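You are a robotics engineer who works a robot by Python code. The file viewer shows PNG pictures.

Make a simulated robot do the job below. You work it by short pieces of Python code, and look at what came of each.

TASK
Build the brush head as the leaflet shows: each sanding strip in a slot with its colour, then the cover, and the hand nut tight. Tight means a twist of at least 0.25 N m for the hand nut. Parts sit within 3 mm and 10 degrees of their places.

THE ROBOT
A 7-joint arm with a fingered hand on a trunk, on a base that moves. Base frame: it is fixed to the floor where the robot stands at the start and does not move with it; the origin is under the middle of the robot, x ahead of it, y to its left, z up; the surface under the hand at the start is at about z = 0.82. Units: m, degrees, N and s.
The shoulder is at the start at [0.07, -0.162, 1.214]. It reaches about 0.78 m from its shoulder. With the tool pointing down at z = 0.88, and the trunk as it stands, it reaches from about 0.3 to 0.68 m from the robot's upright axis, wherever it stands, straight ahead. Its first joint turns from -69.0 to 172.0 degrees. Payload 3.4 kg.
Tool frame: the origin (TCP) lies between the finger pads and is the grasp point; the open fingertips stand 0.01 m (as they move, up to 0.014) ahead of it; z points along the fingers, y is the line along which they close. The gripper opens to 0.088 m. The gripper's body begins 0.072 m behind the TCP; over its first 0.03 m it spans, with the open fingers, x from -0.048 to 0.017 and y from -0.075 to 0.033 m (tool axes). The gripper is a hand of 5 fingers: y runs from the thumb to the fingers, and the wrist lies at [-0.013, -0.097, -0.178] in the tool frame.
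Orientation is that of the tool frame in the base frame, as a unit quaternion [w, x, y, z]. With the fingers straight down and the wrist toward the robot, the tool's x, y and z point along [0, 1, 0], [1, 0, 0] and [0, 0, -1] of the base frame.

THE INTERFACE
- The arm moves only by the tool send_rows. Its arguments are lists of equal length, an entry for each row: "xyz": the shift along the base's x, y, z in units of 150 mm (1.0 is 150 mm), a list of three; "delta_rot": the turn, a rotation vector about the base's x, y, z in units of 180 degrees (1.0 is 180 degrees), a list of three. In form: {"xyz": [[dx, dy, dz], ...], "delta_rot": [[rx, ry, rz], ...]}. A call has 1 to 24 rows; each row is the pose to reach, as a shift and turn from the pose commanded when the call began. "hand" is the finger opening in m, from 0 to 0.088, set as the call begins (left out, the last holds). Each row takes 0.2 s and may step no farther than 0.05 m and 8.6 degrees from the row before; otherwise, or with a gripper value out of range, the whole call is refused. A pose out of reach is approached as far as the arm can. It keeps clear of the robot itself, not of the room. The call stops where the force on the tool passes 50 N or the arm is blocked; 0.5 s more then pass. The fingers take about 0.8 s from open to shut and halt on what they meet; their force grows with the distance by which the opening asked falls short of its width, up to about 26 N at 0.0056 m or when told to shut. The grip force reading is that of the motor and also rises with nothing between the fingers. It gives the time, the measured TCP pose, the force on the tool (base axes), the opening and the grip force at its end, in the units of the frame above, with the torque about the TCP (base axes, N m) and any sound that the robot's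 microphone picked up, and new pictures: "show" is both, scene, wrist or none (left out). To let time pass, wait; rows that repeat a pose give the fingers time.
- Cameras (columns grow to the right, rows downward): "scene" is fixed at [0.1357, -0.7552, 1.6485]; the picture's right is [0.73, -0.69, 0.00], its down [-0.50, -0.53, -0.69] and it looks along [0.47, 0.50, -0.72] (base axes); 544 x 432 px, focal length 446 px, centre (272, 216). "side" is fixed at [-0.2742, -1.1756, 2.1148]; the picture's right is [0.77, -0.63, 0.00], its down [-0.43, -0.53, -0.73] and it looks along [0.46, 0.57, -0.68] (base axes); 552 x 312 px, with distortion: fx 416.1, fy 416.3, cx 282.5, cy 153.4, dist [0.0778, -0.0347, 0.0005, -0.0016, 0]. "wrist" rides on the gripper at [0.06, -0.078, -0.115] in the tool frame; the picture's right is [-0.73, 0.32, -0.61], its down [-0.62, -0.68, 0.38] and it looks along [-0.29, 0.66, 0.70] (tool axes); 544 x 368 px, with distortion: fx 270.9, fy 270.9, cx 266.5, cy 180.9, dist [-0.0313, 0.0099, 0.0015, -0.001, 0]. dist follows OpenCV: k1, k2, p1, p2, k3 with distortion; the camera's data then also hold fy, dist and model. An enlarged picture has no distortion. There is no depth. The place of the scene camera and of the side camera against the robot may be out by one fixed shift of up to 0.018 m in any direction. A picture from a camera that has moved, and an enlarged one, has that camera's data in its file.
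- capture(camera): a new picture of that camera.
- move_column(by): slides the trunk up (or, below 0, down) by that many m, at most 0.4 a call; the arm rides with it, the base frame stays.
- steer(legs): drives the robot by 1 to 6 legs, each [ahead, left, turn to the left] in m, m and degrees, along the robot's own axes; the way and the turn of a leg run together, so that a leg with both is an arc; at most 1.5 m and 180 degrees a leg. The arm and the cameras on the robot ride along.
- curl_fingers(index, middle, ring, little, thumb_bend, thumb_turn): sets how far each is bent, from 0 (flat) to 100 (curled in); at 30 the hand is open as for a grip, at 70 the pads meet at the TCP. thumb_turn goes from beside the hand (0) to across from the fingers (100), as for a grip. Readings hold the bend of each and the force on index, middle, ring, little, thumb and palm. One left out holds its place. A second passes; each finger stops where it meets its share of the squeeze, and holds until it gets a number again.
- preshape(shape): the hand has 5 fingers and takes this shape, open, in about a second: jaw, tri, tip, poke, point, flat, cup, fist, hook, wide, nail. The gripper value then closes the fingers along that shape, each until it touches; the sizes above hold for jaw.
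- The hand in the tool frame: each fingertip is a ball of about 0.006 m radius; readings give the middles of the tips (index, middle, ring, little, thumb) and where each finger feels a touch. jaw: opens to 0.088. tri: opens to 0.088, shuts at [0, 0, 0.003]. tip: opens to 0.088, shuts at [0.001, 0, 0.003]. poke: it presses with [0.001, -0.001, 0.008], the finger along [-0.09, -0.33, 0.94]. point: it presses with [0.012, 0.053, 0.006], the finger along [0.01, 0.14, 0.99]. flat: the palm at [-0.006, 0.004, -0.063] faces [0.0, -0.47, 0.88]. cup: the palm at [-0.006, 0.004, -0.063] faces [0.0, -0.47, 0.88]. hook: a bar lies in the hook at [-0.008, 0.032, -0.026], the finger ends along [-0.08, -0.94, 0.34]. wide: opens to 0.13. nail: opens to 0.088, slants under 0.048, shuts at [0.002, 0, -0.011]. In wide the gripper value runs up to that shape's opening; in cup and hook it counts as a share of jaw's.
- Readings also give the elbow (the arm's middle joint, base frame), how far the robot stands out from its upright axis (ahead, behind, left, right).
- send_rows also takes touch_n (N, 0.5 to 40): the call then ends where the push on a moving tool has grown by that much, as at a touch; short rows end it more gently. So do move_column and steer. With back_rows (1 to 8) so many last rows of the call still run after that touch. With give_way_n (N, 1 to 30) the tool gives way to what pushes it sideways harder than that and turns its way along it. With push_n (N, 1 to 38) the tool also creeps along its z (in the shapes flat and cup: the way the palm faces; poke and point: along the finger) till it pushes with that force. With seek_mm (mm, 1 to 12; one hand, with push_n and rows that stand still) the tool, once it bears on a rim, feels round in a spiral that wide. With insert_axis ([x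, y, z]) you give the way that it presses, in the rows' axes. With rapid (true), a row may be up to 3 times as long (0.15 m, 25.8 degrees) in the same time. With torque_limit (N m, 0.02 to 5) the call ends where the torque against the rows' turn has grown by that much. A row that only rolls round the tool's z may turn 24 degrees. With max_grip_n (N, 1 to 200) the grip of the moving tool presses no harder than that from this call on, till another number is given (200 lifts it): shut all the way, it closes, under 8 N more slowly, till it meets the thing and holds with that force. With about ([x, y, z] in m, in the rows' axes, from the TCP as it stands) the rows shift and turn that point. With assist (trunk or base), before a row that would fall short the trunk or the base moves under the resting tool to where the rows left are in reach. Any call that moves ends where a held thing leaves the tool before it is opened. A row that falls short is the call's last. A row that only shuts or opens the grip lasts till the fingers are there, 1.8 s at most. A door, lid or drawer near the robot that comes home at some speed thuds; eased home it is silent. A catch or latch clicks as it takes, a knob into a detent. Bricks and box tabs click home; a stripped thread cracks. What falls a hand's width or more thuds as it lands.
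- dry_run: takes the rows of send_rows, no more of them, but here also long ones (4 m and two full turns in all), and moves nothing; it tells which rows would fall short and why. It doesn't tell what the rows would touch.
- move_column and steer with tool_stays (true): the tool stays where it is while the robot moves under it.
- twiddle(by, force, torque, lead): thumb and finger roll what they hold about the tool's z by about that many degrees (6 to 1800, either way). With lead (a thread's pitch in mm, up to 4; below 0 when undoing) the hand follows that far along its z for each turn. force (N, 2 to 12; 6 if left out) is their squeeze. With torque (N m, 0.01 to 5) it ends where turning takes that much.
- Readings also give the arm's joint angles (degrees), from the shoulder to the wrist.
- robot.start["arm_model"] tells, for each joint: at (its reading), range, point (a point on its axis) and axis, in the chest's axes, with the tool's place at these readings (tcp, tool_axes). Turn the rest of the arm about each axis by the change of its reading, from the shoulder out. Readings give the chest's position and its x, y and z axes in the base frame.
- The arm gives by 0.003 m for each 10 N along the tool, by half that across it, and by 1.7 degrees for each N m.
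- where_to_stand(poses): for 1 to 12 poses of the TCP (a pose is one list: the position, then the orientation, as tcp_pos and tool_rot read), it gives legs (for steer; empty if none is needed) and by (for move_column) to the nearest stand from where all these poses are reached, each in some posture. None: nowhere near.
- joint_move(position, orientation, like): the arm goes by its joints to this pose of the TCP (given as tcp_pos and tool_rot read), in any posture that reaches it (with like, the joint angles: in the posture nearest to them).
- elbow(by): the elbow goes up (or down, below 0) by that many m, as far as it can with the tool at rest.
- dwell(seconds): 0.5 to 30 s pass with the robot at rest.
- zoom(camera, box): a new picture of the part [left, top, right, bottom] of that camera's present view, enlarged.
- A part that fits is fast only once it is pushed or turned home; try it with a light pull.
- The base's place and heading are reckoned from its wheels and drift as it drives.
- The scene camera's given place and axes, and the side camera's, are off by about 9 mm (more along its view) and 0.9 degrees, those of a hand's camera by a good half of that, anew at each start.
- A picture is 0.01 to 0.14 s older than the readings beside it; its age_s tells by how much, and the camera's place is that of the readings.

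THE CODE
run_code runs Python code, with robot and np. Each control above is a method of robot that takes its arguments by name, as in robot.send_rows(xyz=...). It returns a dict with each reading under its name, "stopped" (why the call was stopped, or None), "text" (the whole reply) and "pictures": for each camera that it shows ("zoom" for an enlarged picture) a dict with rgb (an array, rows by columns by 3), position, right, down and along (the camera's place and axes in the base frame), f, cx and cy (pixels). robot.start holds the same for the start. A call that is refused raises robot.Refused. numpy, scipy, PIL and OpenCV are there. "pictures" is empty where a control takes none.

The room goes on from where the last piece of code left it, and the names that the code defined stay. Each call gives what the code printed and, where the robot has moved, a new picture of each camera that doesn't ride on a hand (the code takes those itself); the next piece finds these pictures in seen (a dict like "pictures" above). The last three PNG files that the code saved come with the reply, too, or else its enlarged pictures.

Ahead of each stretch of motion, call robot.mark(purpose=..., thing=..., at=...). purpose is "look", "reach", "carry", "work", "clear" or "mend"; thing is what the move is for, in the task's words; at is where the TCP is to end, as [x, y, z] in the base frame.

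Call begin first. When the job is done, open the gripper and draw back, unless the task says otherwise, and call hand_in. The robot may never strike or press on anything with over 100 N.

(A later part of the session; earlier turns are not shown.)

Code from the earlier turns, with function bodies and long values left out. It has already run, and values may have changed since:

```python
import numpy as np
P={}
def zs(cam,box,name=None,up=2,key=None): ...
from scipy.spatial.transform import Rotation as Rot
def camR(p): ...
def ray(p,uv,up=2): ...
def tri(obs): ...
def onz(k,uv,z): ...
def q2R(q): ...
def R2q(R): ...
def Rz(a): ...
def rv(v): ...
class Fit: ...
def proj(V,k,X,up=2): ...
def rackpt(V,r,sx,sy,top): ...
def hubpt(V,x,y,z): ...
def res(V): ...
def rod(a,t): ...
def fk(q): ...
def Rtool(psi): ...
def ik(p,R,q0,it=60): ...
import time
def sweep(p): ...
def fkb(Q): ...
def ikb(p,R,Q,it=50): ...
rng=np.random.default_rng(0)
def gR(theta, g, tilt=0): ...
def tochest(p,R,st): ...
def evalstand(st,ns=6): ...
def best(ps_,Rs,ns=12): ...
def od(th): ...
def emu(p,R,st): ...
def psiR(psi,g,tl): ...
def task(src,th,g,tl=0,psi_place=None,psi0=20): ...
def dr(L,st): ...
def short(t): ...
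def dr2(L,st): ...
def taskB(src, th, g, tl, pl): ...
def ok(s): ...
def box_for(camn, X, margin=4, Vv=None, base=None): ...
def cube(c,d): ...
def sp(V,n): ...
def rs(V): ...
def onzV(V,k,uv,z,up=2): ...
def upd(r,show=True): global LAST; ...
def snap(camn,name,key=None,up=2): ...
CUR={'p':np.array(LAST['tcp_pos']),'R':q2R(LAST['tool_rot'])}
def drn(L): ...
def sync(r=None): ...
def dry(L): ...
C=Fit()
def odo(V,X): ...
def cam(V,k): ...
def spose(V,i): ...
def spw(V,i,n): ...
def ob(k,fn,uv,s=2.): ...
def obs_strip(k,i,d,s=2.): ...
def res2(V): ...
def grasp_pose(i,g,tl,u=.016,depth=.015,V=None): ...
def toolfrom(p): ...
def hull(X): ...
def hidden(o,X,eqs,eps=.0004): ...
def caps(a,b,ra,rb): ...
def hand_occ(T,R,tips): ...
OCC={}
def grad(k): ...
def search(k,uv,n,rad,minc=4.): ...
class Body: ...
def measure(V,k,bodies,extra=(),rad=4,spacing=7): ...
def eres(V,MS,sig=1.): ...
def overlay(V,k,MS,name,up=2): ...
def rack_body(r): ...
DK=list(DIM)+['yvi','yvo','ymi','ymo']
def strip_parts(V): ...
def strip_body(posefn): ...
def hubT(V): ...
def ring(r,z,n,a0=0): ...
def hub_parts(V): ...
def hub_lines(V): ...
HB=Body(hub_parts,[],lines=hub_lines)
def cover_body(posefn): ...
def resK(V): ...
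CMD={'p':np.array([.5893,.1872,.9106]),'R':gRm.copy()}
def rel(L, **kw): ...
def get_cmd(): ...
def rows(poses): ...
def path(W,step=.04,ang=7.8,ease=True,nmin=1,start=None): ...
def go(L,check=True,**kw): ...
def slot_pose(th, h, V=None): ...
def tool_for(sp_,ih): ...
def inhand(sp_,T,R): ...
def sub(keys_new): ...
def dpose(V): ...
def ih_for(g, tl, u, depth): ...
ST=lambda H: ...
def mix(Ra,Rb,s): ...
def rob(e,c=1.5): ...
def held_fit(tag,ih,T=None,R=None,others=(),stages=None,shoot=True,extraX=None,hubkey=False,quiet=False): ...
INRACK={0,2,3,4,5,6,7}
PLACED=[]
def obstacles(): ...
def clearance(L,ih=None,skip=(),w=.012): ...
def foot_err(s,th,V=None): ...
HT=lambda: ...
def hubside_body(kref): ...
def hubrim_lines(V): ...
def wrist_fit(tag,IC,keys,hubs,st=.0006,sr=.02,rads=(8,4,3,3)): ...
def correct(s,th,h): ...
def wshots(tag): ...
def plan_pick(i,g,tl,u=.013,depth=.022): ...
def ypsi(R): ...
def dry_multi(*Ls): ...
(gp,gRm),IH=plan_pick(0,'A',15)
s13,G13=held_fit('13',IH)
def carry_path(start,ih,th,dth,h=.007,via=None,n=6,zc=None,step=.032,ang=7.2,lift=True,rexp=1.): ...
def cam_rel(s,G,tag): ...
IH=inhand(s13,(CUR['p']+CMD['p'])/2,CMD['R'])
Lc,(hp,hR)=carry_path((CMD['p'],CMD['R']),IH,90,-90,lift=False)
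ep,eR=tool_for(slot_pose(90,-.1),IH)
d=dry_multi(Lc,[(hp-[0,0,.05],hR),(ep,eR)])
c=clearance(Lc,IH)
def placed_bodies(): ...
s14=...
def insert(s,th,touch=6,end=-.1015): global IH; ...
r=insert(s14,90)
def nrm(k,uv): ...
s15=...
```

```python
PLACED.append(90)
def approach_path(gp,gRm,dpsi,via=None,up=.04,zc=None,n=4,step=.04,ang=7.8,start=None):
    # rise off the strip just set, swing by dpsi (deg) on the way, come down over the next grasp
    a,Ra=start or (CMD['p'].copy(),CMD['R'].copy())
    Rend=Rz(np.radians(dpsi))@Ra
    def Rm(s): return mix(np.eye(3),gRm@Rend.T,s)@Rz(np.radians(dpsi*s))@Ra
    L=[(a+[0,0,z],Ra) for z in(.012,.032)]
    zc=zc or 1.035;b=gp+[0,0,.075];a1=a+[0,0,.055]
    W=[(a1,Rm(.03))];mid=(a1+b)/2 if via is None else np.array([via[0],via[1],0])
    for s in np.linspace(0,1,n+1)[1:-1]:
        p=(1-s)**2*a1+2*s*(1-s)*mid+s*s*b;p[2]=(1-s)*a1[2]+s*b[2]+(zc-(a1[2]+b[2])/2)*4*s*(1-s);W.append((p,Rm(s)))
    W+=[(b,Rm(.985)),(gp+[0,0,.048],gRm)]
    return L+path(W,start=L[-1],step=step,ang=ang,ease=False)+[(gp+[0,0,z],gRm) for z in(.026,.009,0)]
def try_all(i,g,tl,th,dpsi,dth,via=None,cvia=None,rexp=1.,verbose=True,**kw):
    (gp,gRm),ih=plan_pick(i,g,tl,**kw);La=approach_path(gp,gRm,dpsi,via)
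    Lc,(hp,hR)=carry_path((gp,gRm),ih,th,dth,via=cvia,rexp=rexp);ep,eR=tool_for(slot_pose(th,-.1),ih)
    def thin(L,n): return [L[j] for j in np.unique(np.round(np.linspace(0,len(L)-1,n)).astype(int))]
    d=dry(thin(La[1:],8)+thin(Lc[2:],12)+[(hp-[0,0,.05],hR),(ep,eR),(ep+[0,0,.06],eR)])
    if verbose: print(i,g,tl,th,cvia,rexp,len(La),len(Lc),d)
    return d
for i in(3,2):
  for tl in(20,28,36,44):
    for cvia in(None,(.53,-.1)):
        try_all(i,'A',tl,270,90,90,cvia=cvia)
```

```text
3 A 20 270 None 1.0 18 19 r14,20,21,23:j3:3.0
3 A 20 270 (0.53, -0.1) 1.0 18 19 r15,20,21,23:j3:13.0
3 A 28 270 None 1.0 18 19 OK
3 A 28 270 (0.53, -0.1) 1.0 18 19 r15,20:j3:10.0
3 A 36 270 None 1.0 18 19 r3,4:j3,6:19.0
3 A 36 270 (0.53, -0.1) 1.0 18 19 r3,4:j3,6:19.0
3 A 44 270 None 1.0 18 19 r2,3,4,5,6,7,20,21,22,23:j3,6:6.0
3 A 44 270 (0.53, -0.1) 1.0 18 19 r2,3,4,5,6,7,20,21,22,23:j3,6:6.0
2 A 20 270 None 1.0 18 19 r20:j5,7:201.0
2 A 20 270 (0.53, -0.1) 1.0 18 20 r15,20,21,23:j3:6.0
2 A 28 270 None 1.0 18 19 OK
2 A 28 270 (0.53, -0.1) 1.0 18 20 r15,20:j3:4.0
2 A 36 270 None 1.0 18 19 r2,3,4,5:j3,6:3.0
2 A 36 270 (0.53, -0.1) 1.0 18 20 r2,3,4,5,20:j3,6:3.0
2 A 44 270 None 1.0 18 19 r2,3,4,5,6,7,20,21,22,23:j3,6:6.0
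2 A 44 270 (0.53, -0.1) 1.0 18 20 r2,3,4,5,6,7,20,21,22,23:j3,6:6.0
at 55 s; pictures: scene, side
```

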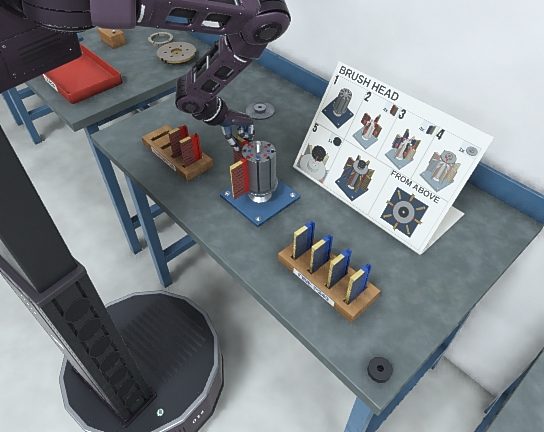

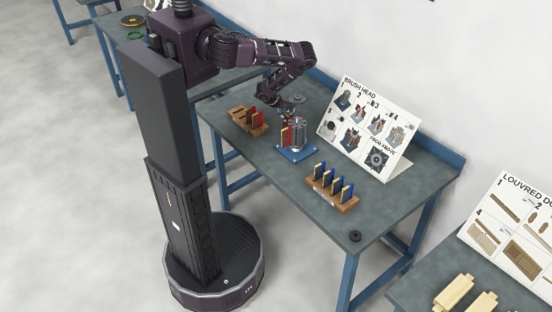

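```python
def approach_path(gp,gRm,dpsi,via=None,up=.04,zc=None,n=4,step=.04,ang=7.8,start=None,texp=2.,rexp=1.):
    a,Ra=start or (CMD['p'].copy(),CMD['R'].copy())
    Rend=Rz(np.radians(dpsi))@Ra;dR=Rend.T@gRm
    def Rm(s): return Rz(np.radians(dpsi*s**rexp))@Ra@mix(np.eye(3),dR,s**texp)
    L=[(a+[0,0,z],Ra) for z in(.012,.032)]
    zc=zc or 1.035;b=gp+[0,0,.075];a1=a+[0,0,.055]
    W=[(a1,Rm(.03))];mid=(a1+b)/2 if via is None else np.array([via[0],via[1],0])
    for s in np.linspace(0,1,n+1)[1:-1]:
        p=(1-s)**2*a1+2*s*(1-s)*mid+s*s*b;p[2]=(1-s)*a1[2]+s*b[2]+(zc-(a1[2]+b[2])/2)*4*s*(1-s);W.append((p,Rm(s)))
    W+=[(b,Rm(.985)),(gp+[0,0,.048],gRm)]
    return L+path(W,start=L[-1],step=step,ang=ang,ease=False)+[(gp+[0,0,z],gRm) for z in(.026,.009,0)]
def thin(L,n): return [L[j] for j in np.unique(np.round(np.linspace(0,len(L)-1,n)).astype(int))]
def clear_from(start,L,ih=None,**kw):
    old=dict(CMD);CMD['p'],CMD['R']=start
    try: return clearance(L,ih,**kw)
    finally: CMD.update(old)
def try_all(i,g,tl,th,dpsi,dth,via=None,cvia=None,rexp=1.,dz=0,akw={},**kw):
    (gp,gRm),ih=plan_pick(i,g,tl,**kw);La=approach_path(gp,gRm,dpsi,via,**akw)
    zc=tool_for(slot_pose(th,.023+dz),ih)[0][2]
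    Lc,(hp,hR)=carry_path((gp,gRm),ih,th,dth,via=cvia,rexp=rexp,zc=zc);ep,eR=tool_for(slot_pose(th,-.1),ih)
    d=dry(thin(La[1:],8)+thin(Lc[2:],12)+[(hp-[0,0,.05],hR),(ep,eR),(ep+[0,0,.06],eR)])
    c=clear_from(Lc[2],Lc[3:-1],ih,skip=(f'st{i}','rackR','rackB'))
    print(i,g,tl,th,via,cvia,rexp,dz,len(La),len(Lc),d,{k:v for k,v in c.items() if v[0]<15})
    return d
for tl in(28,34):
  for cvia,dz in((None,.02),((.58,-.15),0),((.56,-.2),0)):
    for rexp in(.7,1,1.6):
        try_all(3,'A',tl,270,90,90,cvia=cvia,dz=dz,rexp=rexp,u=.012,depth=.024)
```

```text
3 A 28 270 None None 0.7 0.02 18 19 OK {'held-stud': (3, 14)}
3 A 28 270 None None 1 0.02 18 19 OK {'held-stud': (2, 14)}
3 A 28 270 None None 1.6 0.02 18 21 r15:j3:13.0 {'held-stud': (1, 15)}
3 A 28 270 None (0.58, -0.15) 0.7 0 18 19 OK {'held-hub': (14, 14)}
3 A 28 270 None (0.58, -0.15) 1 0 18 20 r14:j3:2.0 {'held-hub': (13, 15), 'held-stud': (14, 14)}
3 A 28 270 None (0.58, -0.15) 1.6 0 18 21 r15,20:j3:13.0 {'held-hub': (11, 16), 'held-stud': (10, 14)}
3 A 28 270 None (0.56, -0.2) 0.7 0 18 19 OK {'held-hub': (14, 14)}
3 A 28 270 None (0.56, -0.2) 1 0 18 20 r14:j3:2.0 {'held-hub': (13, 15)}
3 A 28 270 None (0.56, -0.2) 1.6 0 18 22 r14,20:j3:2.0 {'held-hub': (11, 17)}
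3 A 34 270 None None 0.7 0.02 18 19 OK {'held-stud': (3, 14)}
3 A 34 270 None None 1 0.02 18 19 OK {'held-stud': (2, 14)}
3 A 34 270 None None 1.6 0.02 18 21 OK {'held-stud': (1, 15)}
3 A 34 270 None (0.58, -0.15) 0.7 0 18 19 OK {'held-hub': (14, 14)}
3 A 34 270 None (0.58, -0.15) 1 0 18 20 OK {'held-hub': (13, 15), 'held-stud': (14, 14)}
3 A 34 270 None (0.58, -0.15) 1.6 0 18 21 OK {'held-hub': (11, 16), 'held-stud': (10, 14)}
3 A 34 270 None (0.56, -0.2) 0.7 0 18 19 OK {'held-hub': (14, 14)}
3 A 34 270 None (0.56, -0.2) 1 0 18 20 OK {'held-hub': (13, 15)}
3 A 34 270 None (0.56, -0.2) 1.6 0 18 22 r15,20:j3:7.0 {'held-hub': (11, 17)}
at 55 s; pictures: scene, side
```

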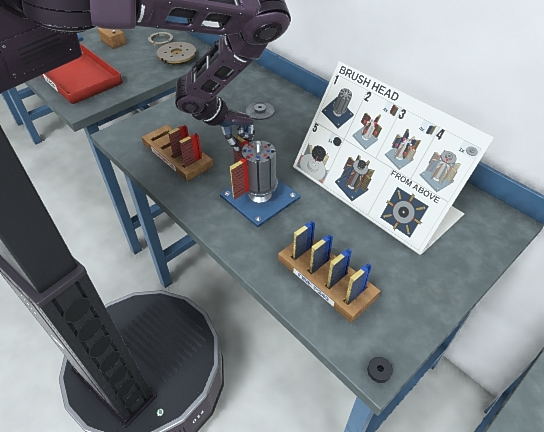

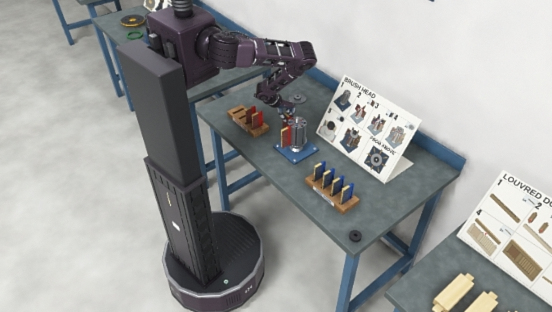

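```python
def release():
    robot.mark(purpose='clear',thing='sanding strip',at=(CMD['p']+[0,0,.05]).tolist())
    return go([(CMD['p'],CMD['R'])],hand=0.032,check=False)
def pick(i,g,tl,dpsi,via=None,akw={},**kw):
    global IH,gp,gRm
    (gp,gRm),IH=plan_pick(i,g,tl,**kw);La=approach_path(gp,gRm,dpsi,via,**akw)
    print('approach',len(La),{k:v for k,v in clearance(La,w=.032).items() if v[0]<12})
    robot.mark(purpose='reach',thing=('red' if i<4 else 'blue')+' sanding strip',at=gp.tolist())
    r=go(La,hand=.032);print('off',CUR['p']-CMD['p'])
    assert not r['stopped'] and np.linalg.norm(CUR['p']-CMD['p'])<.005
    r=go([(CMD['p'],CMD['R'])],hand=0.0,max_grip_n=12,check=False);print(r['fingertips']);INRACK.discard(i)
    assert min(r['finger forces'][0],r['finger forces'][1])>2
def carry(th,dth,cvia=None,rexp=1.,dz=0):
    zc=tool_for(slot_pose(th,.023+dz),IH)[0][2]
    Lc,(hp,hR)=carry_path((CMD['p'].copy(),CMD['R'].copy()),IH,th,dth,via=cvia,rexp=rexp,zc=zc,h=.008);ep,eR=tool_for(slot_pose(th,-.1),IH)
    d=dry(thin(Lc,21)+[(hp-[0,0,.05],hR),(ep,eR),(ep+[0,0,.06],eR)]);c=clear_from(Lc[2],Lc[3:-1],IH,skip=('rackR','rackB'))
    print('carry',len(Lc),d,{k:v for k,v in c.items() if v[0]<15},clear_from((hp,hR),[(ep,eR)]));assert d=='OK' and min([v[0] for v in c.values()]+[99])>6
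    robot.mark(purpose='carry',thing=('red' if th%90==0 else 'blue')+' sanding strip',at=ep.tolist())
    return go(Lc,check=False)
r=release()
pick(3,'A',33,90,u=.012,depth=.024)
r=carry(270,90,cvia=(.57,-.17),rexp=.7)
snap('wrist','c.png')
if not r['stopped']:
    s16,G16=held_fit('16',IH,others=[HB]+placed_bodies(),extraX=HT());foot_err(s16,270)
```

```text
t 57.0 stop None tcp [0.6616, -0.0646, 0.9523] q [0.093, 0.705, 0.698, -0.082] F [0.1, 0.5, -0.9] T [0.01, 0.01, -0.01] w 0.0329 g 0.0 ff [0.0, 0.1, 0.0, 0.0, 0.0, 0.1] J [74.6, 19.9, -143.7, 105.7, 21.1, -76.9, 130.3]
approach 18 {'hand-st2': (0, 17), 'hand-st3': (3, 17), 'hand-pl90': (7, 0), 'hand-hub': (7, 0)}
t 61.3 stop None tcp [0.5963, 0.0806, 0.9032] q [0.286, 0.0, 0.958, -0.002] F [-0.3, -1.0, 0.2] T [0.03, -0.04, -0.03] w 0.0329 g 0.1 ff [0.0, 0.1, 0.0, 0.0, 0.0, 0.0] J [56.6, 18.7, -135.6, 95.7, -28.0, -48.3, 65.5]
off [ 0.0008 -0.0011  0.0016]
t 62.8 stop None tcp [0.5962, 0.0808, 0.9035] q [0.286, 0.0, 0.958, -0.002] F [0.4, 1.4, 0.0] T [-0.04, 0.0, 0.02] w 0.0062 g 12.3 ff [2.2, 2.6, 0.0, 0.0, 4.7, 0.1] J [56.7, 18.7, -135.7, 95.8, -28.0, -48.3, 65.6]
[[0.0062, 0.0084, 0.0038], [-0.0078, 0.0083, 0.0038], [-0.0212, -0.0054, -0.0472], [-0.0306, -0.007, -0.052], [0.0009, -0.0113, 0.0024]]
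carry 19 OK {} {'hand-hub': (7, 0)}
t 67.2 stop None tcp [0.6624, -0.1943, 1.0585] q [-0.203, 0.682, -0.672, -0.204] F [0.7, 0.5, -0.2] T [-0.02, -0.02, -0.02] w 0.0063 g 12.1 ff [5.2, 6.8, 0.1, 0.1, 12.2, 0.0] J [82.5, 53.7, -125.1, 72.7, -39.9, 81.0, -5.5]
shift mm [-0.8728  0.9304  0.1489] rot deg [ 1.3741 -2.6504  2.4519] ew [ 0.0009 -0.0005 -0.0002 -0.0003 -0.0007 -0.0006] med 0.38 inl 0.83 470
foot (radial,tang,up) mm [-3.06 -0.14  8.42] rot (about u,v,w) deg [2.81 1.81 2.68]
at 67 s; pictures: scene, side, c.png, a.png, b.png
```

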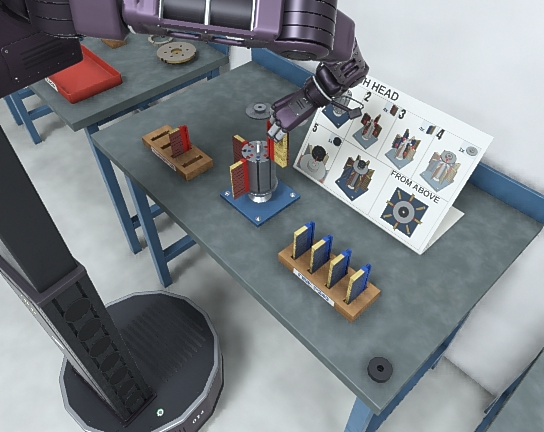

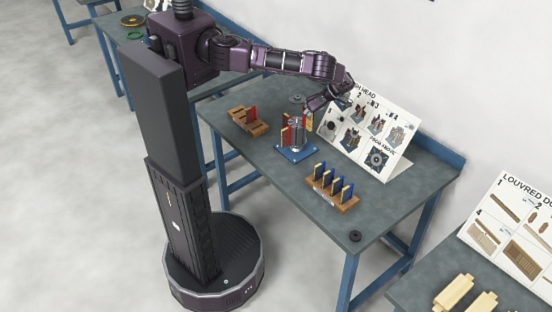

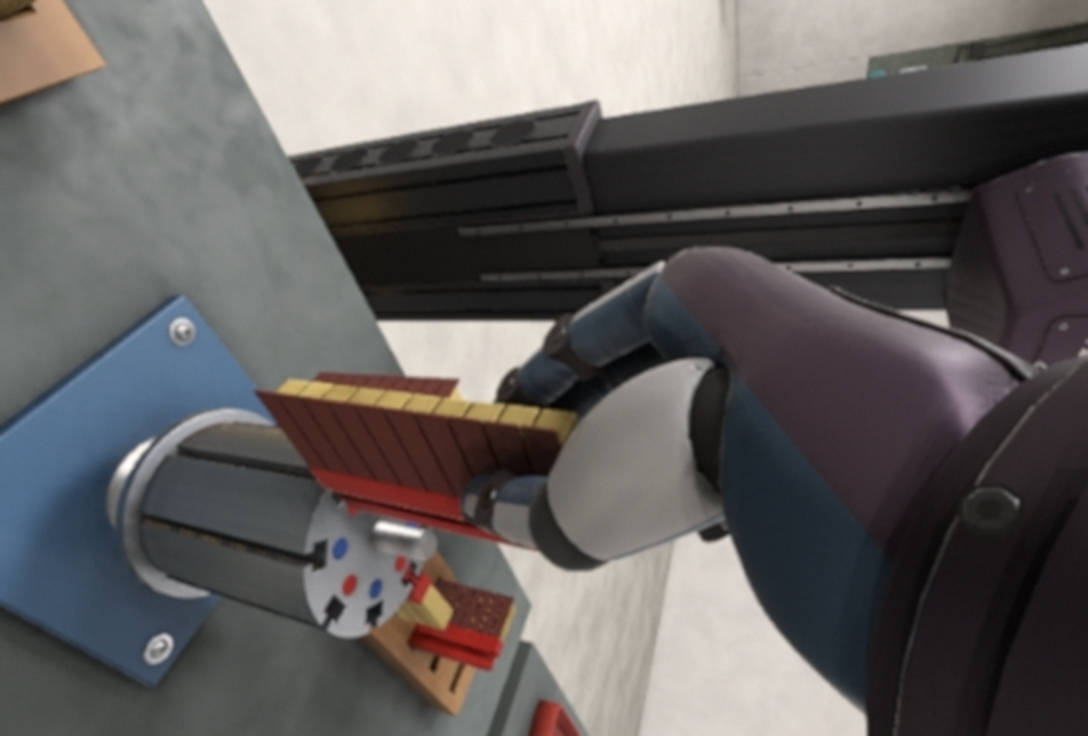

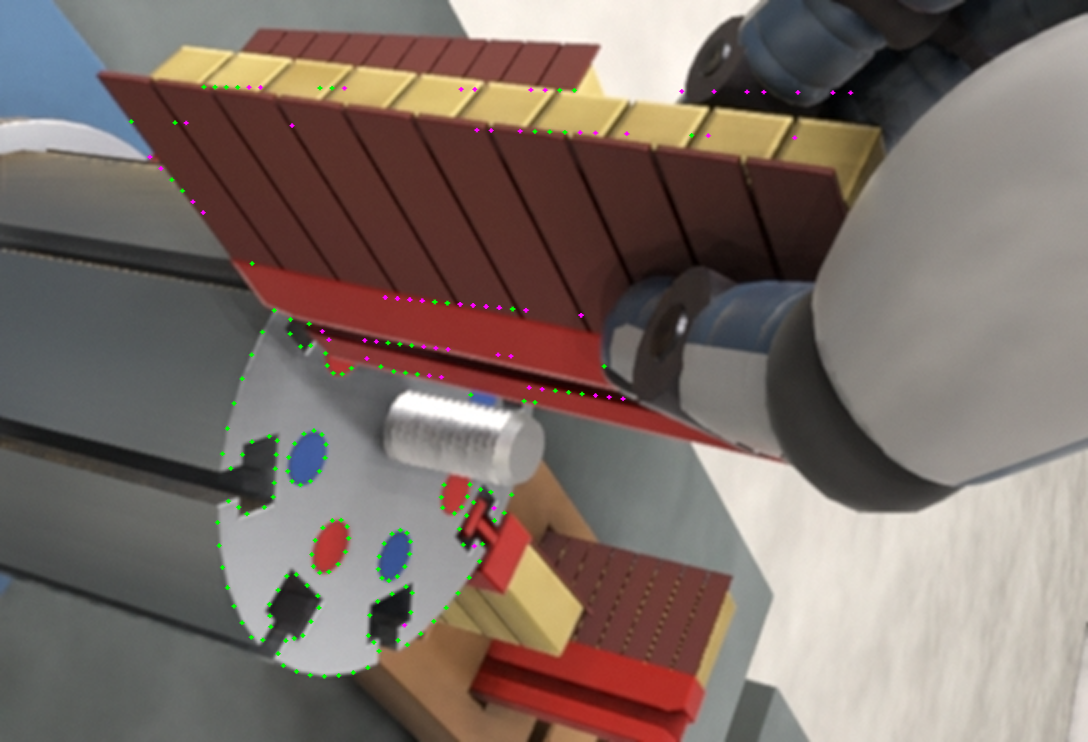

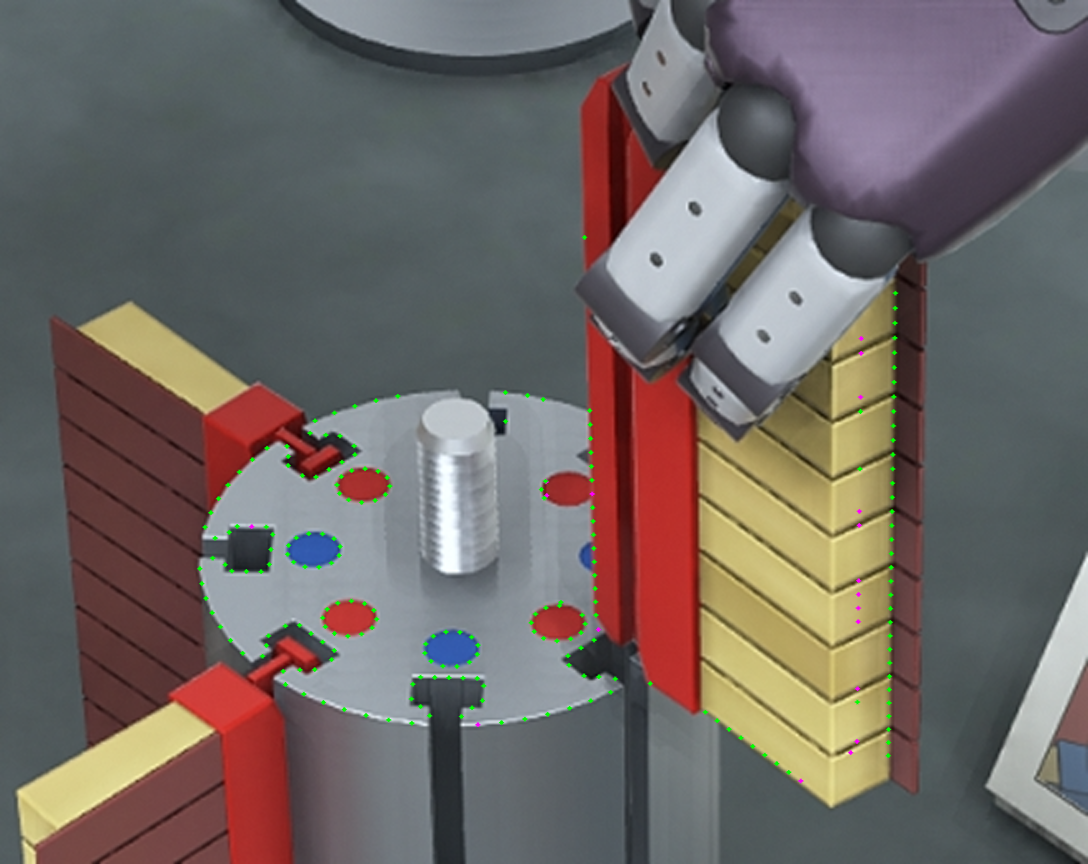

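```python
def strip_body(posefn):
    def parts(V):
        t,R=posefn(V);return [t+x@R.T for x in strip_parts(V)]
    def lines(V):
        t,R=posefn(V);g={k:V[k][0] for k in DK};L=g['L'];e=g['yvi']+g['pt'];q=.0002
        X=[(0,e,0),(0,e,-L),(q,-g['ymi']-q,0),(q,-g['ymi']-q,-L),(0,g['yvi'],0),(g['yl'],g['yvo'],0),(g['yl']+q,g['yvo']-q,0),(g['yl']+q,g['yvo']-q,-L),(0,-g['ymi'],0)]
        return t+np.array(X)@R.T,[(0,1),(2,3),(8,4),(4,5),(6,7)]
    return Body(parts,[0,1,2,3],lines=lines)
def hover_fit(tag,ih,th,shoot=True,use_scene=True,nstart=14,bodyfn=None,partsfn=None):
    T,R=CUR['p'],CUR['R'];t0_,R0_=T+R@ih[0],R@ih[1];piv=R0_.T@(T-t0_);kw,ks=f'w{tag}_h',f's_h{tag}';ek='ew'+tag
    def fn(V): Q=rv(V['hr'])@R0_;return V['hp']+R0_@piv-Q@piv,Q
    B=(bodyfn or strip_body)(fn)
    G=sub({'hp':(t0_,.0025),'hr':([0,0,0],.06),ek:(np.zeros(6),[.001]*3+[.002]*3)})
    if shoot:
        X=np.r_[np.concatenate(B.parts(G.v)),HT()]
        zs('wrist',box_for('wrist',X,12,C.v),key=kw);zs('scene',box_for('scene',X,4,C.v),key=ks);OCC[kw]=OCC[ks]=hand_occ(T,R,LAST['fingertips'])
    pb=placed_bodies();Bo=Body(B.parts,[]);HS=hubside_body(kw)
    for rad in(12,7,4,3):
        MH=measure(G.v,kw,[HB,HS,Bo]+pb,rad=rad,spacing=7);G.solve(lambda V:rob(eres(V,MH),max(1,rad/3))/2,keys=[ek],loss='linear',nfev=8)
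    eh=eres(G.v,MH);kk=[kw,ks] if use_scene else [kw];Ho=Body(hub_parts,[]);res=[]
    for n in range(nstart):
        G.v['hp']=t0_+(rng.normal(0,.0012,3) if n else 0);G.v['hr']=R@(rng.normal(0,1,3)*[.025,.012,.05]) if n else np.zeros(3)
        for rad in(14,9,5,3):
            MS=[m for k in kk for m in measure(G.v,k,[B,Ho]+pb,rad=rad,spacing=12)]
            G.solve(lambda V:rob(eres(V,MS),max(1,rad/3))/2,keys=['hp','hr'],loss='linear',nfev=4)
        e=eres(G.v,MS);w=np.concatenate([m['w'] for m in MS]);res.append(((w*w*np.exp(-(e/w)**2/2)).sum(),G.v['hp'].copy(),G.v['hr'].copy()))
    res.sort(key=lambda x:-x[0]);G.v['hp'],G.v['hr']=res[0][1:]
    for rad in(3,2.5):
        MS=[m for k in kk for m in measure(G.v,k,[B,HB]+([HS] if k==kw else [])+pb,rad=rad,spacing=7)]
        G.solve(lambda V:rob(eres(V,MS),1)/2,keys=list(G.pr),loss='linear',nfev=8)
    for k,n in zip((kw,ks),('a.png','b.png')): overlay(G.v,k,MS,n)
    e=eres(G.v,MS);print('scores',[round(x[0]) for x in res],'hub inl',round(np.mean(np.abs(eh)<1),2),'shift',(G.v['hp']-t0_)*1000,'rot(tool)',np.degrees(R.T@G.v['hr']),'ew',G.v[ek],'inl',round(np.mean(np.abs(e)<1),2))
    s=fn(G.v)
    if th is not None: foot_err(s,th)
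    return s,G
t0=time.time();s16,G16=hover_fit('16',IH,270,shoot=False);print(time.time()-t0)
```

```text
scores [205, 205, 204, 204, 202, 148, 127, 104, 103, 102, 97, 89, 78, 61] hub inl 0.86 shift [ 4.0695 -1.4341 -0.5635] rot(tool) [0.0692 2.2858 1.8202] ew [ 0.001  -0.0009  0.0001 -0.0004 -0.0006 -0.0006] inl 0.91
foot (radial,tang,up) mm [4.15 2.4  5.61] rot (about u,v,w) deg [-0.78 -1.83 -1.34]
5.554724454879761
at 67 s; pictures: a.png, b.png
```

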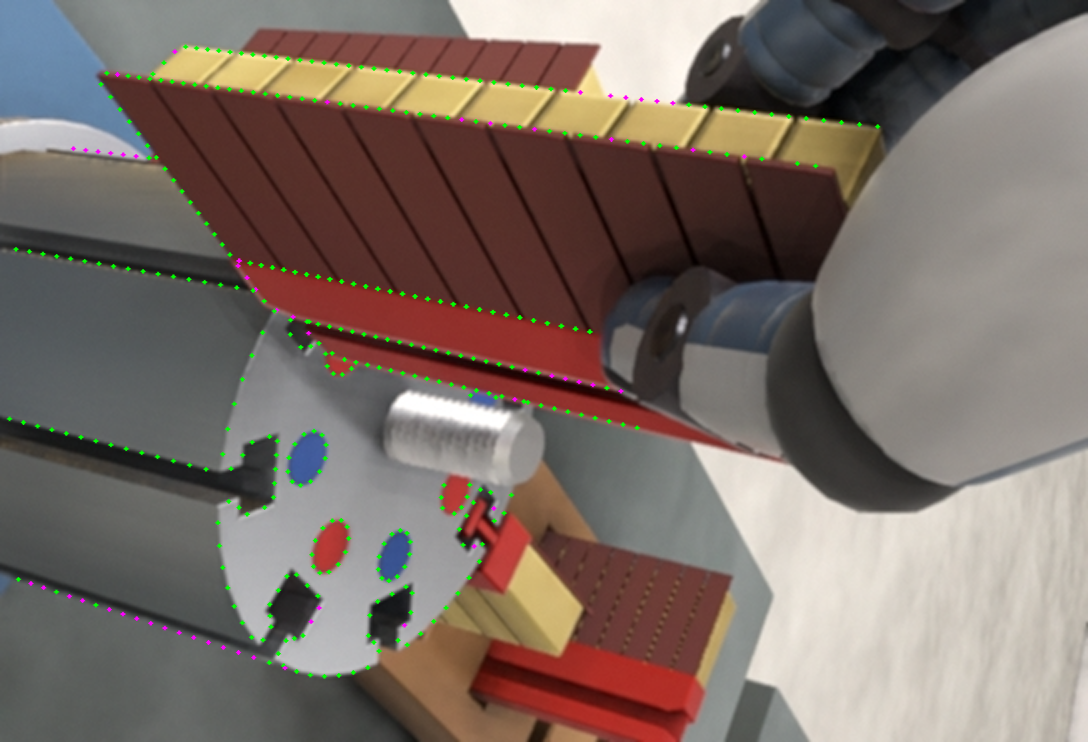

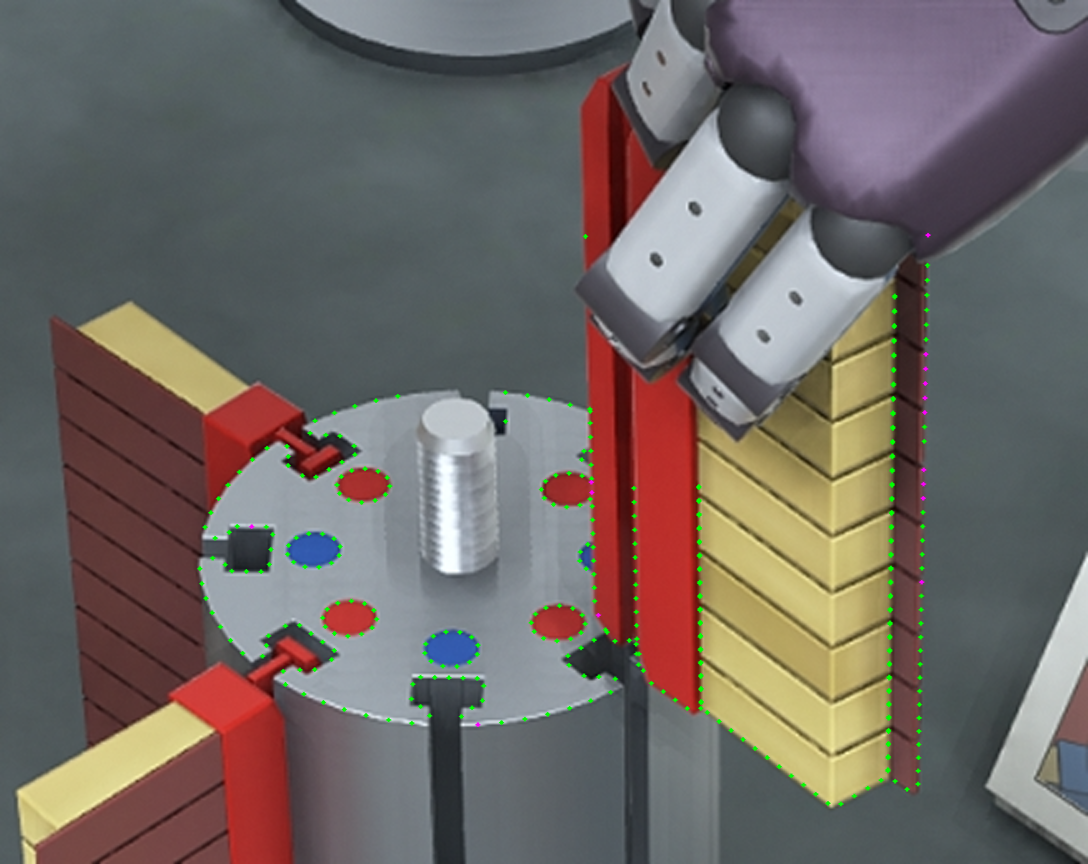

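```python
print(CUR['p']-CMD['p'],np.degrees(Rot.from_matrix(CUR['R']@CMD['R'].T).as_rotvec()))
def nudge(s,th,h=.003):
    global IH
    ihm=inhand(s,CUR['p'],CUR['R'])
    (tp,tR),IH=correct(s,th,h);r=go(path([(tp,tR)],nmin=2));print('off',CUR['p']-CMD['p']);return ihm
ihm=nudge(s16,270)
s17,G17=hover_fit('17',ihm,270,nstart=6)
```

```text
[-0.0014 -0.0003 -0.0008] [ 0.4613 -0.1501  0.2187]
t 68.2 stop None tcp [0.6596, -0.1919, 1.0561] q [-0.215, 0.687, -0.661, -0.211] F [-0.5, -0.2, -0.7] T [-0.04, -0.01, 0.0] w 0.0063 g 12.0 ff [5.4, 7.0, 0.0, 0.1, 12.1, 0.0] J [81.6, 53.9, -124.6, 73.0, -40.0, 80.5, -7.6]
off [-0.0014  0.0005  0.0003]
scores [193, 193, 193, 193, 193, 90] hub inl 0.85 shift [ 0.1775  0.0277 -0.9611] rot(tool) [0.0601 0.1048 0.12  ] ew [ 0.001  -0.0002  0.0001 -0.     -0.0009 -0.0003] inl 0.92
foot (radial,tang,up) mm [-0.38  0.29  3.08] rot (about u,v,w) deg [-0.03 -0.32 -0.35]
at 68 s; pictures: scene, side, a.png, b.png
```

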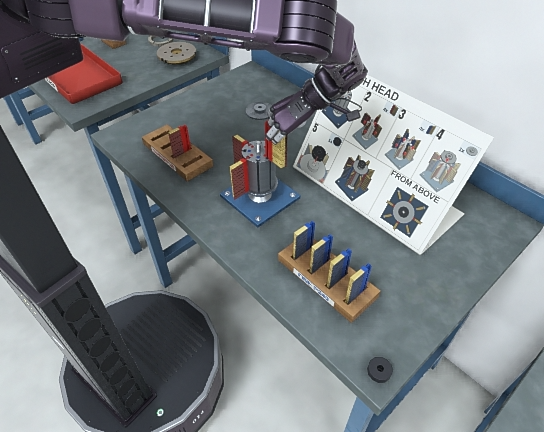

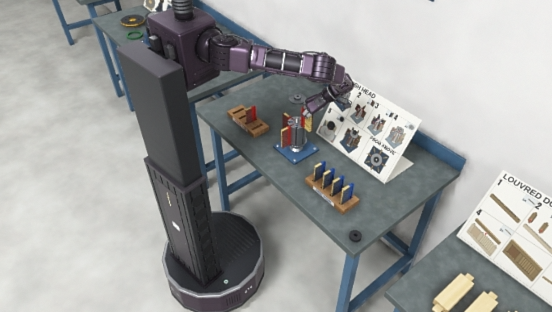

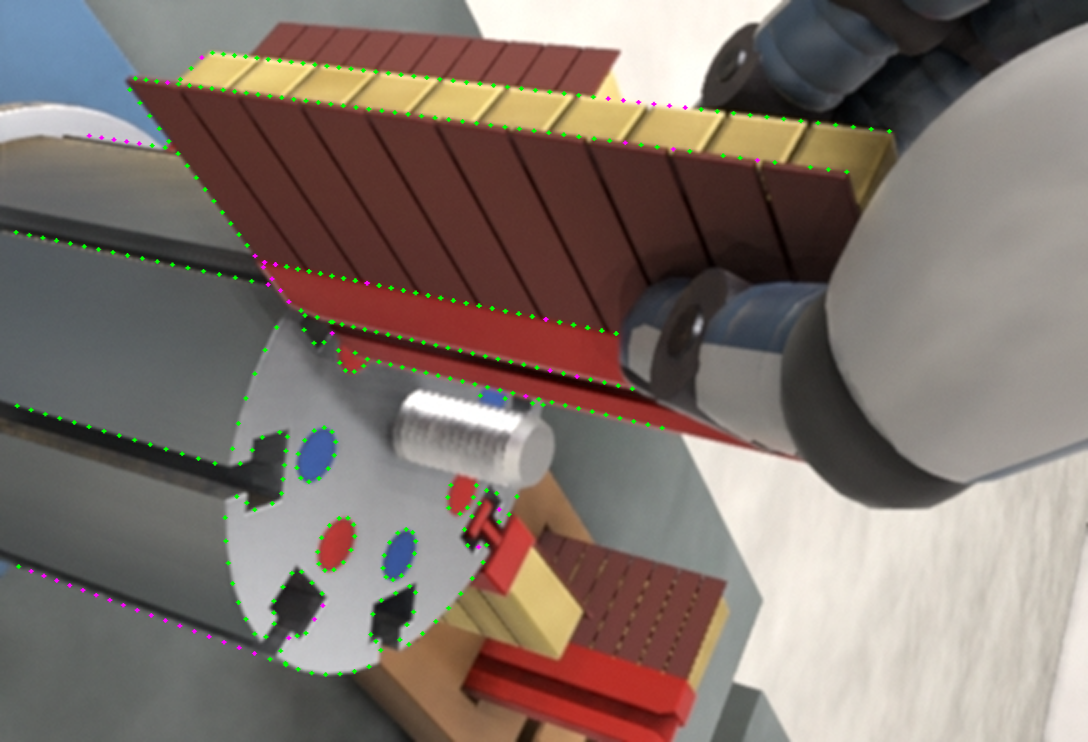

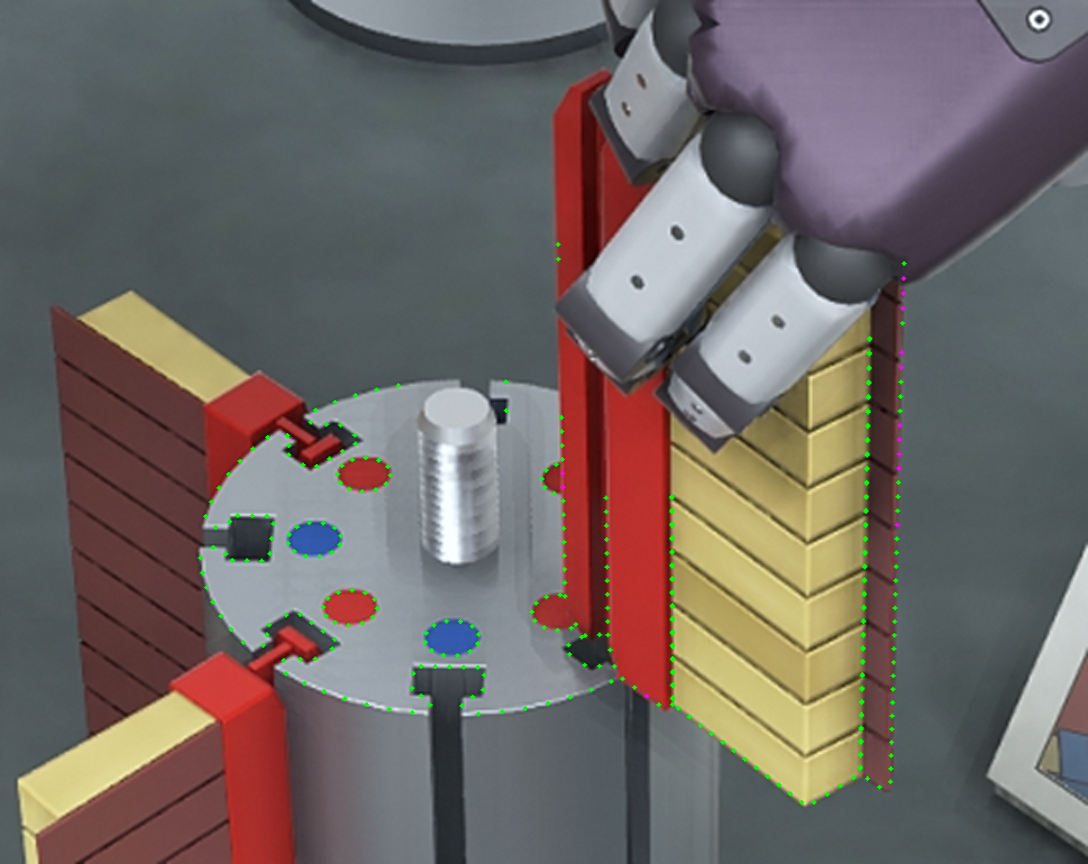

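```python
r=insert(s17,270)
def hubshot(name='a.png',key=None): zs('scene',box_for('scene',cube(hubT(C.v)[0]-[0,0,.02],[.065,.065,.04]),2,C.v),name,key=key)
hubshot();p=snap('wrist','b.png')
```

```text
foot (radial,tang,up) mm [-0.38  0.29  3.08] rot (about u,v,w) deg [-0.03 -0.32 -0.35]
t 73.3 stop stopped in row 10: the force on the tool changed by as much as was asked; the commanded pose now lies on the row's line, as far along as the tool got tcp [0.6598, -0.1946, 0.952] q [-0.216, 0.689, -0.658, -0.214] F [-0.3, -0.8, 1.7] T [0.0, -0.02, 0.02] w 0.0052 g 11.8 ff [5.0, 7.0, 0.1, 0.0, 11.8, 0.0] J [63.8, 40.4, -123.9, 46.5, -33.3, 80.4, -23.1]

cmd [ 0.6608 -0.1932  0.9528]
depth by reading -100.5
at 73 s; pictures: scene, side, a.png, b.png
```

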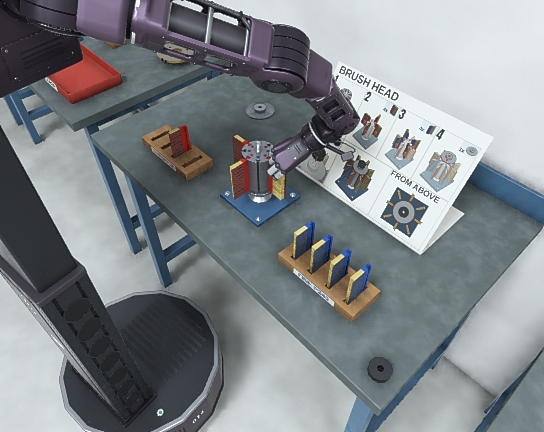

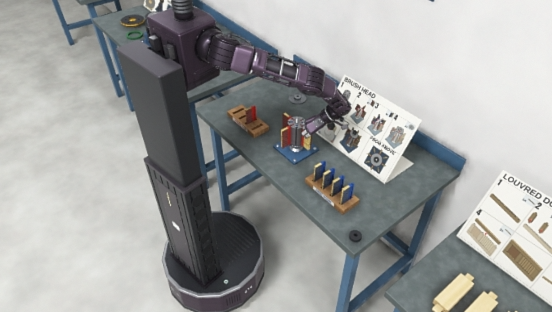

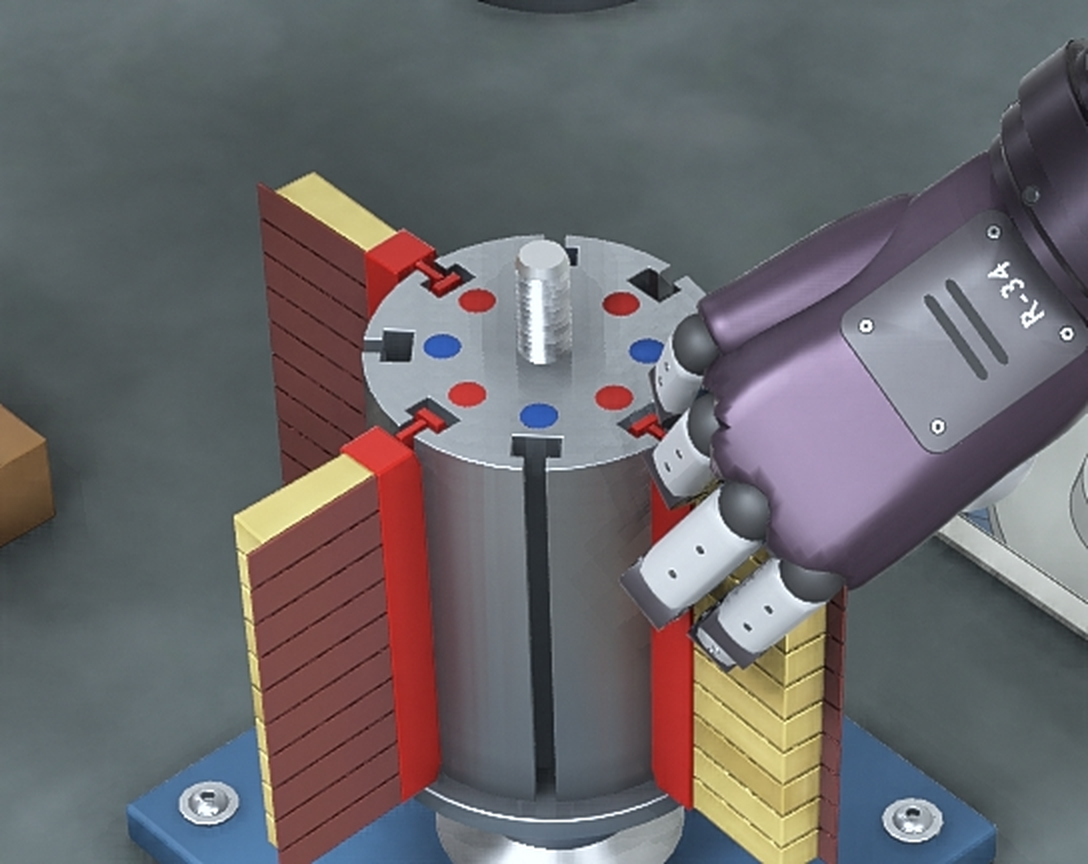

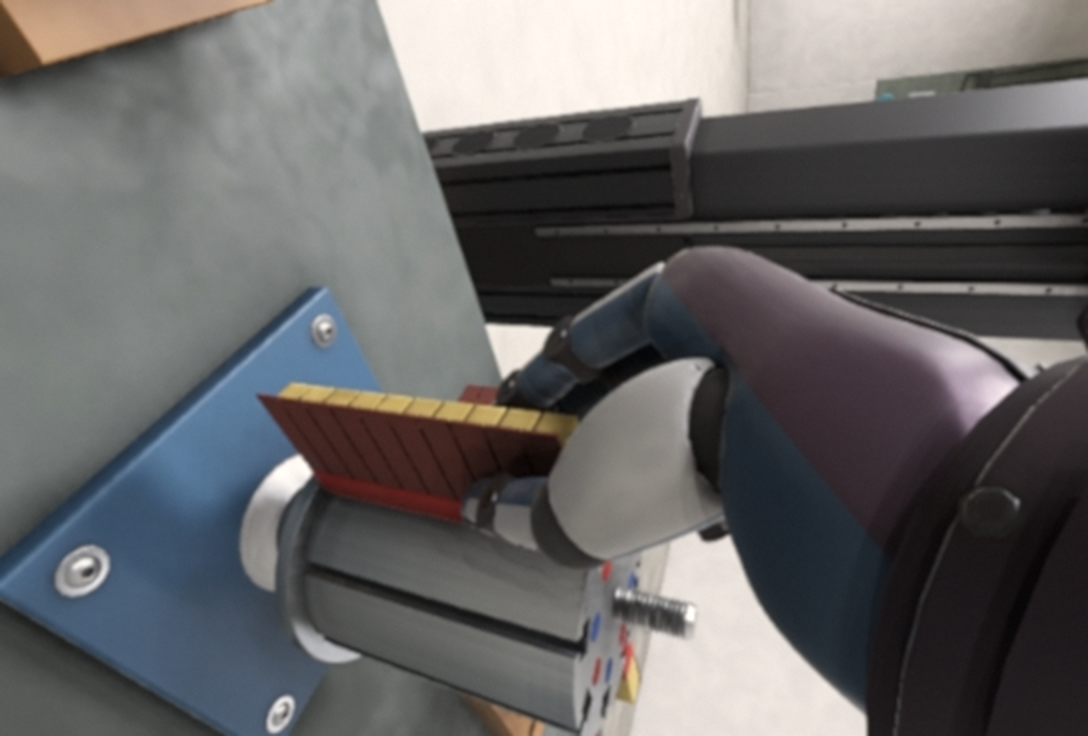

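```python
PLACED.append(270)
for tl in(0,10,20):
  for cvia in(None,(.76,.08)):
    for rexp in(.7,1,1.5):
        try_all(2,'A',tl,0,-90,-180,via=(.56,-.15),cvia=cvia,rexp=rexp,akw=dict(zc=1.05,texp=1.),u=.014,depth=.02)
```

```text
2 A 0 0 (0.56, -0.15) None 0.7 0 20 31 r12,13,14,15:j5,6,7:8.0 {'held-hub': (11, 26)}
2 A 0 0 (0.56, -0.15) None 1 0 20 31 r12,13,14,15:j6,7:11.0 {'held-hub': (10, 26)}
2 A 0 0 (0.56, -0.15) None 1.5 0 20 32 r12,13,14,15:j6,7:7.0 {'held-hub': (9, 27)}
2 A 0 0 (0.56, -0.15) (0.76, 0.08) 0.7 0 20 31 r12,13,14,15:j5,6,7:8.0 {'held-hub': (11, 26)}
2 A 0 0 (0.56, -0.15) (0.76, 0.08) 1 0 20 31 r12,13,14,15:j6,7:9.0 {'held-hub': (10, 26)}
2 A 0 0 (0.56, -0.15) (0.76, 0.08) 1.5 0 20 32 r12,13,14,15:j6,7:4.0 {'held-hub': (9, 27)}
2 A 10 0 (0.56, -0.15) None 0.7 0 19 31 r12,13,14,15:j5,7:22.0 {'held-hub': (11, 26)}
2 A 10 0 (0.56, -0.15) None 1 0 19 31 r12,13,14,15:j5,7:18.0 {'held-hub': (10, 26)}
2 A 10 0 (0.56, -0.15) None 1.5 0 19 32 r12,13,14,15:j6,7:7.0 {'held-hub': (9, 27)}
2 A 10 0 (0.56, -0.15) (0.76, 0.08) 0.7 0 19 31 r12,13,14,15:j5,7:21.0 {'held-hub': (11, 26)}
2 A 10 0 (0.56, -0.15) (0.76, 0.08) 1 0 19 31 r12,13,14,15:j5,7:17.0 {'held-hub': (10, 26)}
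2 A 10 0 (0.56, -0.15) (0.76, 0.08) 1.5 0 19 32 r12,13,14,15:j6,7:3.0 {'held-hub': (9, 27)}
2 A 20 0 (0.56, -0.15) None 0.7 0 19 31 OK {'held-hub': (11, 26)}
2 A 20 0 (0.56, -0.15) None 1 0 19 31 OK {'held-hub': (10, 26)}
2 A 20 0 (0.56, -0.15) None 1.5 0 19 32 OK {'held-hub': (9, 27)}
2 A 20 0 (0.56, -0.15) (0.76, 0.08) 0.7 0 19 31 r15:j3,6:143.0 {'held-hub': (11, 26)}
2 A 20 0 (0.56, -0.15) (0.76, 0.08) 1 0 19 31 r15,16,17,18,19,20,21:j3,6:155.0 {'held-hub': (10, 26)}
2 A 20 0 (0.56, -0.15) (0.76, 0.08) 1.5 0 19 32 r15,16,17,18,19,20,21,22,23:j3,6:162.0 {'held-hub': (9, 27)}
at 73 s; pictures: scene, side
```

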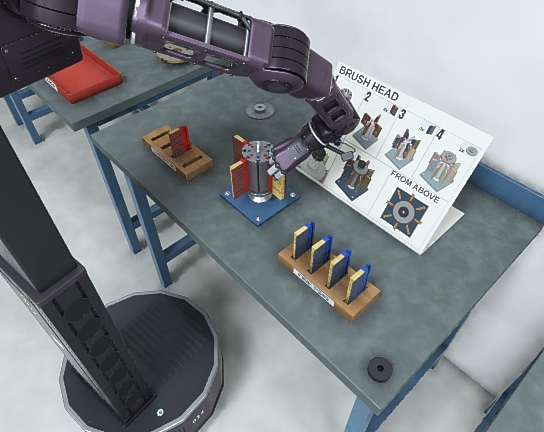

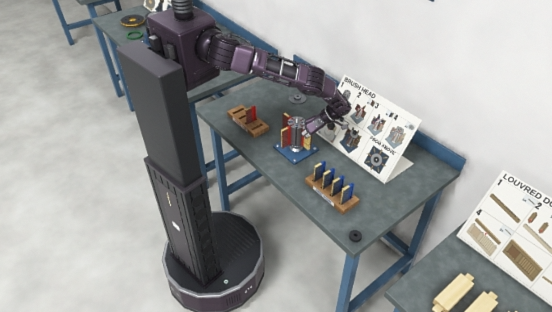

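```python
for tl in(6,12,18,24):
  for akw in(dict(zc=1.05,texp=3.),dict(zc=1.06,texp=2.,rexp=1.4)):
    for rexp in(.8,1.2):
        try_all(2,'A',tl,0,-90,-180,via=(.57,-.17),cvia=None,rexp=rexp,akw=akw,u=.014,depth=.021)
```

```text
2 A 6 0 (0.57, -0.17) None 0.8 0 19 31 r12,13,14,15:j5,7:15.0 {'held-hub': (11, 26)}
2 A 6 0 (0.57, -0.17) None 1.2 0 19 31 r12,13,14,15:j6,7:12.0 {'held-hub': (9, 26)}
2 A 6 0 (0.57, -0.17) None 0.8 0 19 31 r12,13,14,15:j5,7:15.0 {'held-hub': (11, 26)}
2 A 6 0 (0.57, -0.17) None 1.2 0 19 31 r12,13,14,15:j6,7:12.0 {'held-hub': (9, 26)}
2 A 12 0 (0.57, -0.17) None 0.8 0 19 31 OK {'held-hub': (11, 26)}
2 A 12 0 (0.57, -0.17) None 1.2 0 19 31 OK {'held-hub': (9, 26)}
2 A 12 0 (0.57, -0.17) None 0.8 0 19 31 r11,12,13,14,15:j5,7:3.0 {'held-hub': (11, 26)}
2 A 12 0 (0.57, -0.17) None 1.2 0 19 31 r12,13,14,15:j5,6,7:16.0 {'held-hub': (9, 26)}
2 A 18 0 (0.57, -0.17) None 0.8 0 19 31 OK {'held-hub': (11, 26)}
2 A 18 0 (0.57, -0.17) None 1.2 0 19 31 OK {'held-hub': (9, 26)}
2 A 18 0 (0.57, -0.17) None 0.8 0 19 31 OK {'held-hub': (11, 26)}
2 A 18 0 (0.57, -0.17) None 1.2 0 19 31 OK {'held-hub': (9, 26)}
2 A 24 0 (0.57, -0.17) None 0.8 0 19 31 r20:j3,6:9.0 {'held-hub': (11, 26)}
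2 A 24 0 (0.57, -0.17) None 1.2 0 19 31 r20:j3,6:9.0 {'held-hub': (9, 26)}
2 A 24 0 (0.57, -0.17) None 0.8 0 19 31 r20:j3,6:9.0 {'held-hub': (11, 26)}
2 A 24 0 (0.57, -0.17) None 1.2 0 19 31 r20:j3,6:9.0 {'held-hub': (9, 26)}
at 73 s; pictures: scene, side
```

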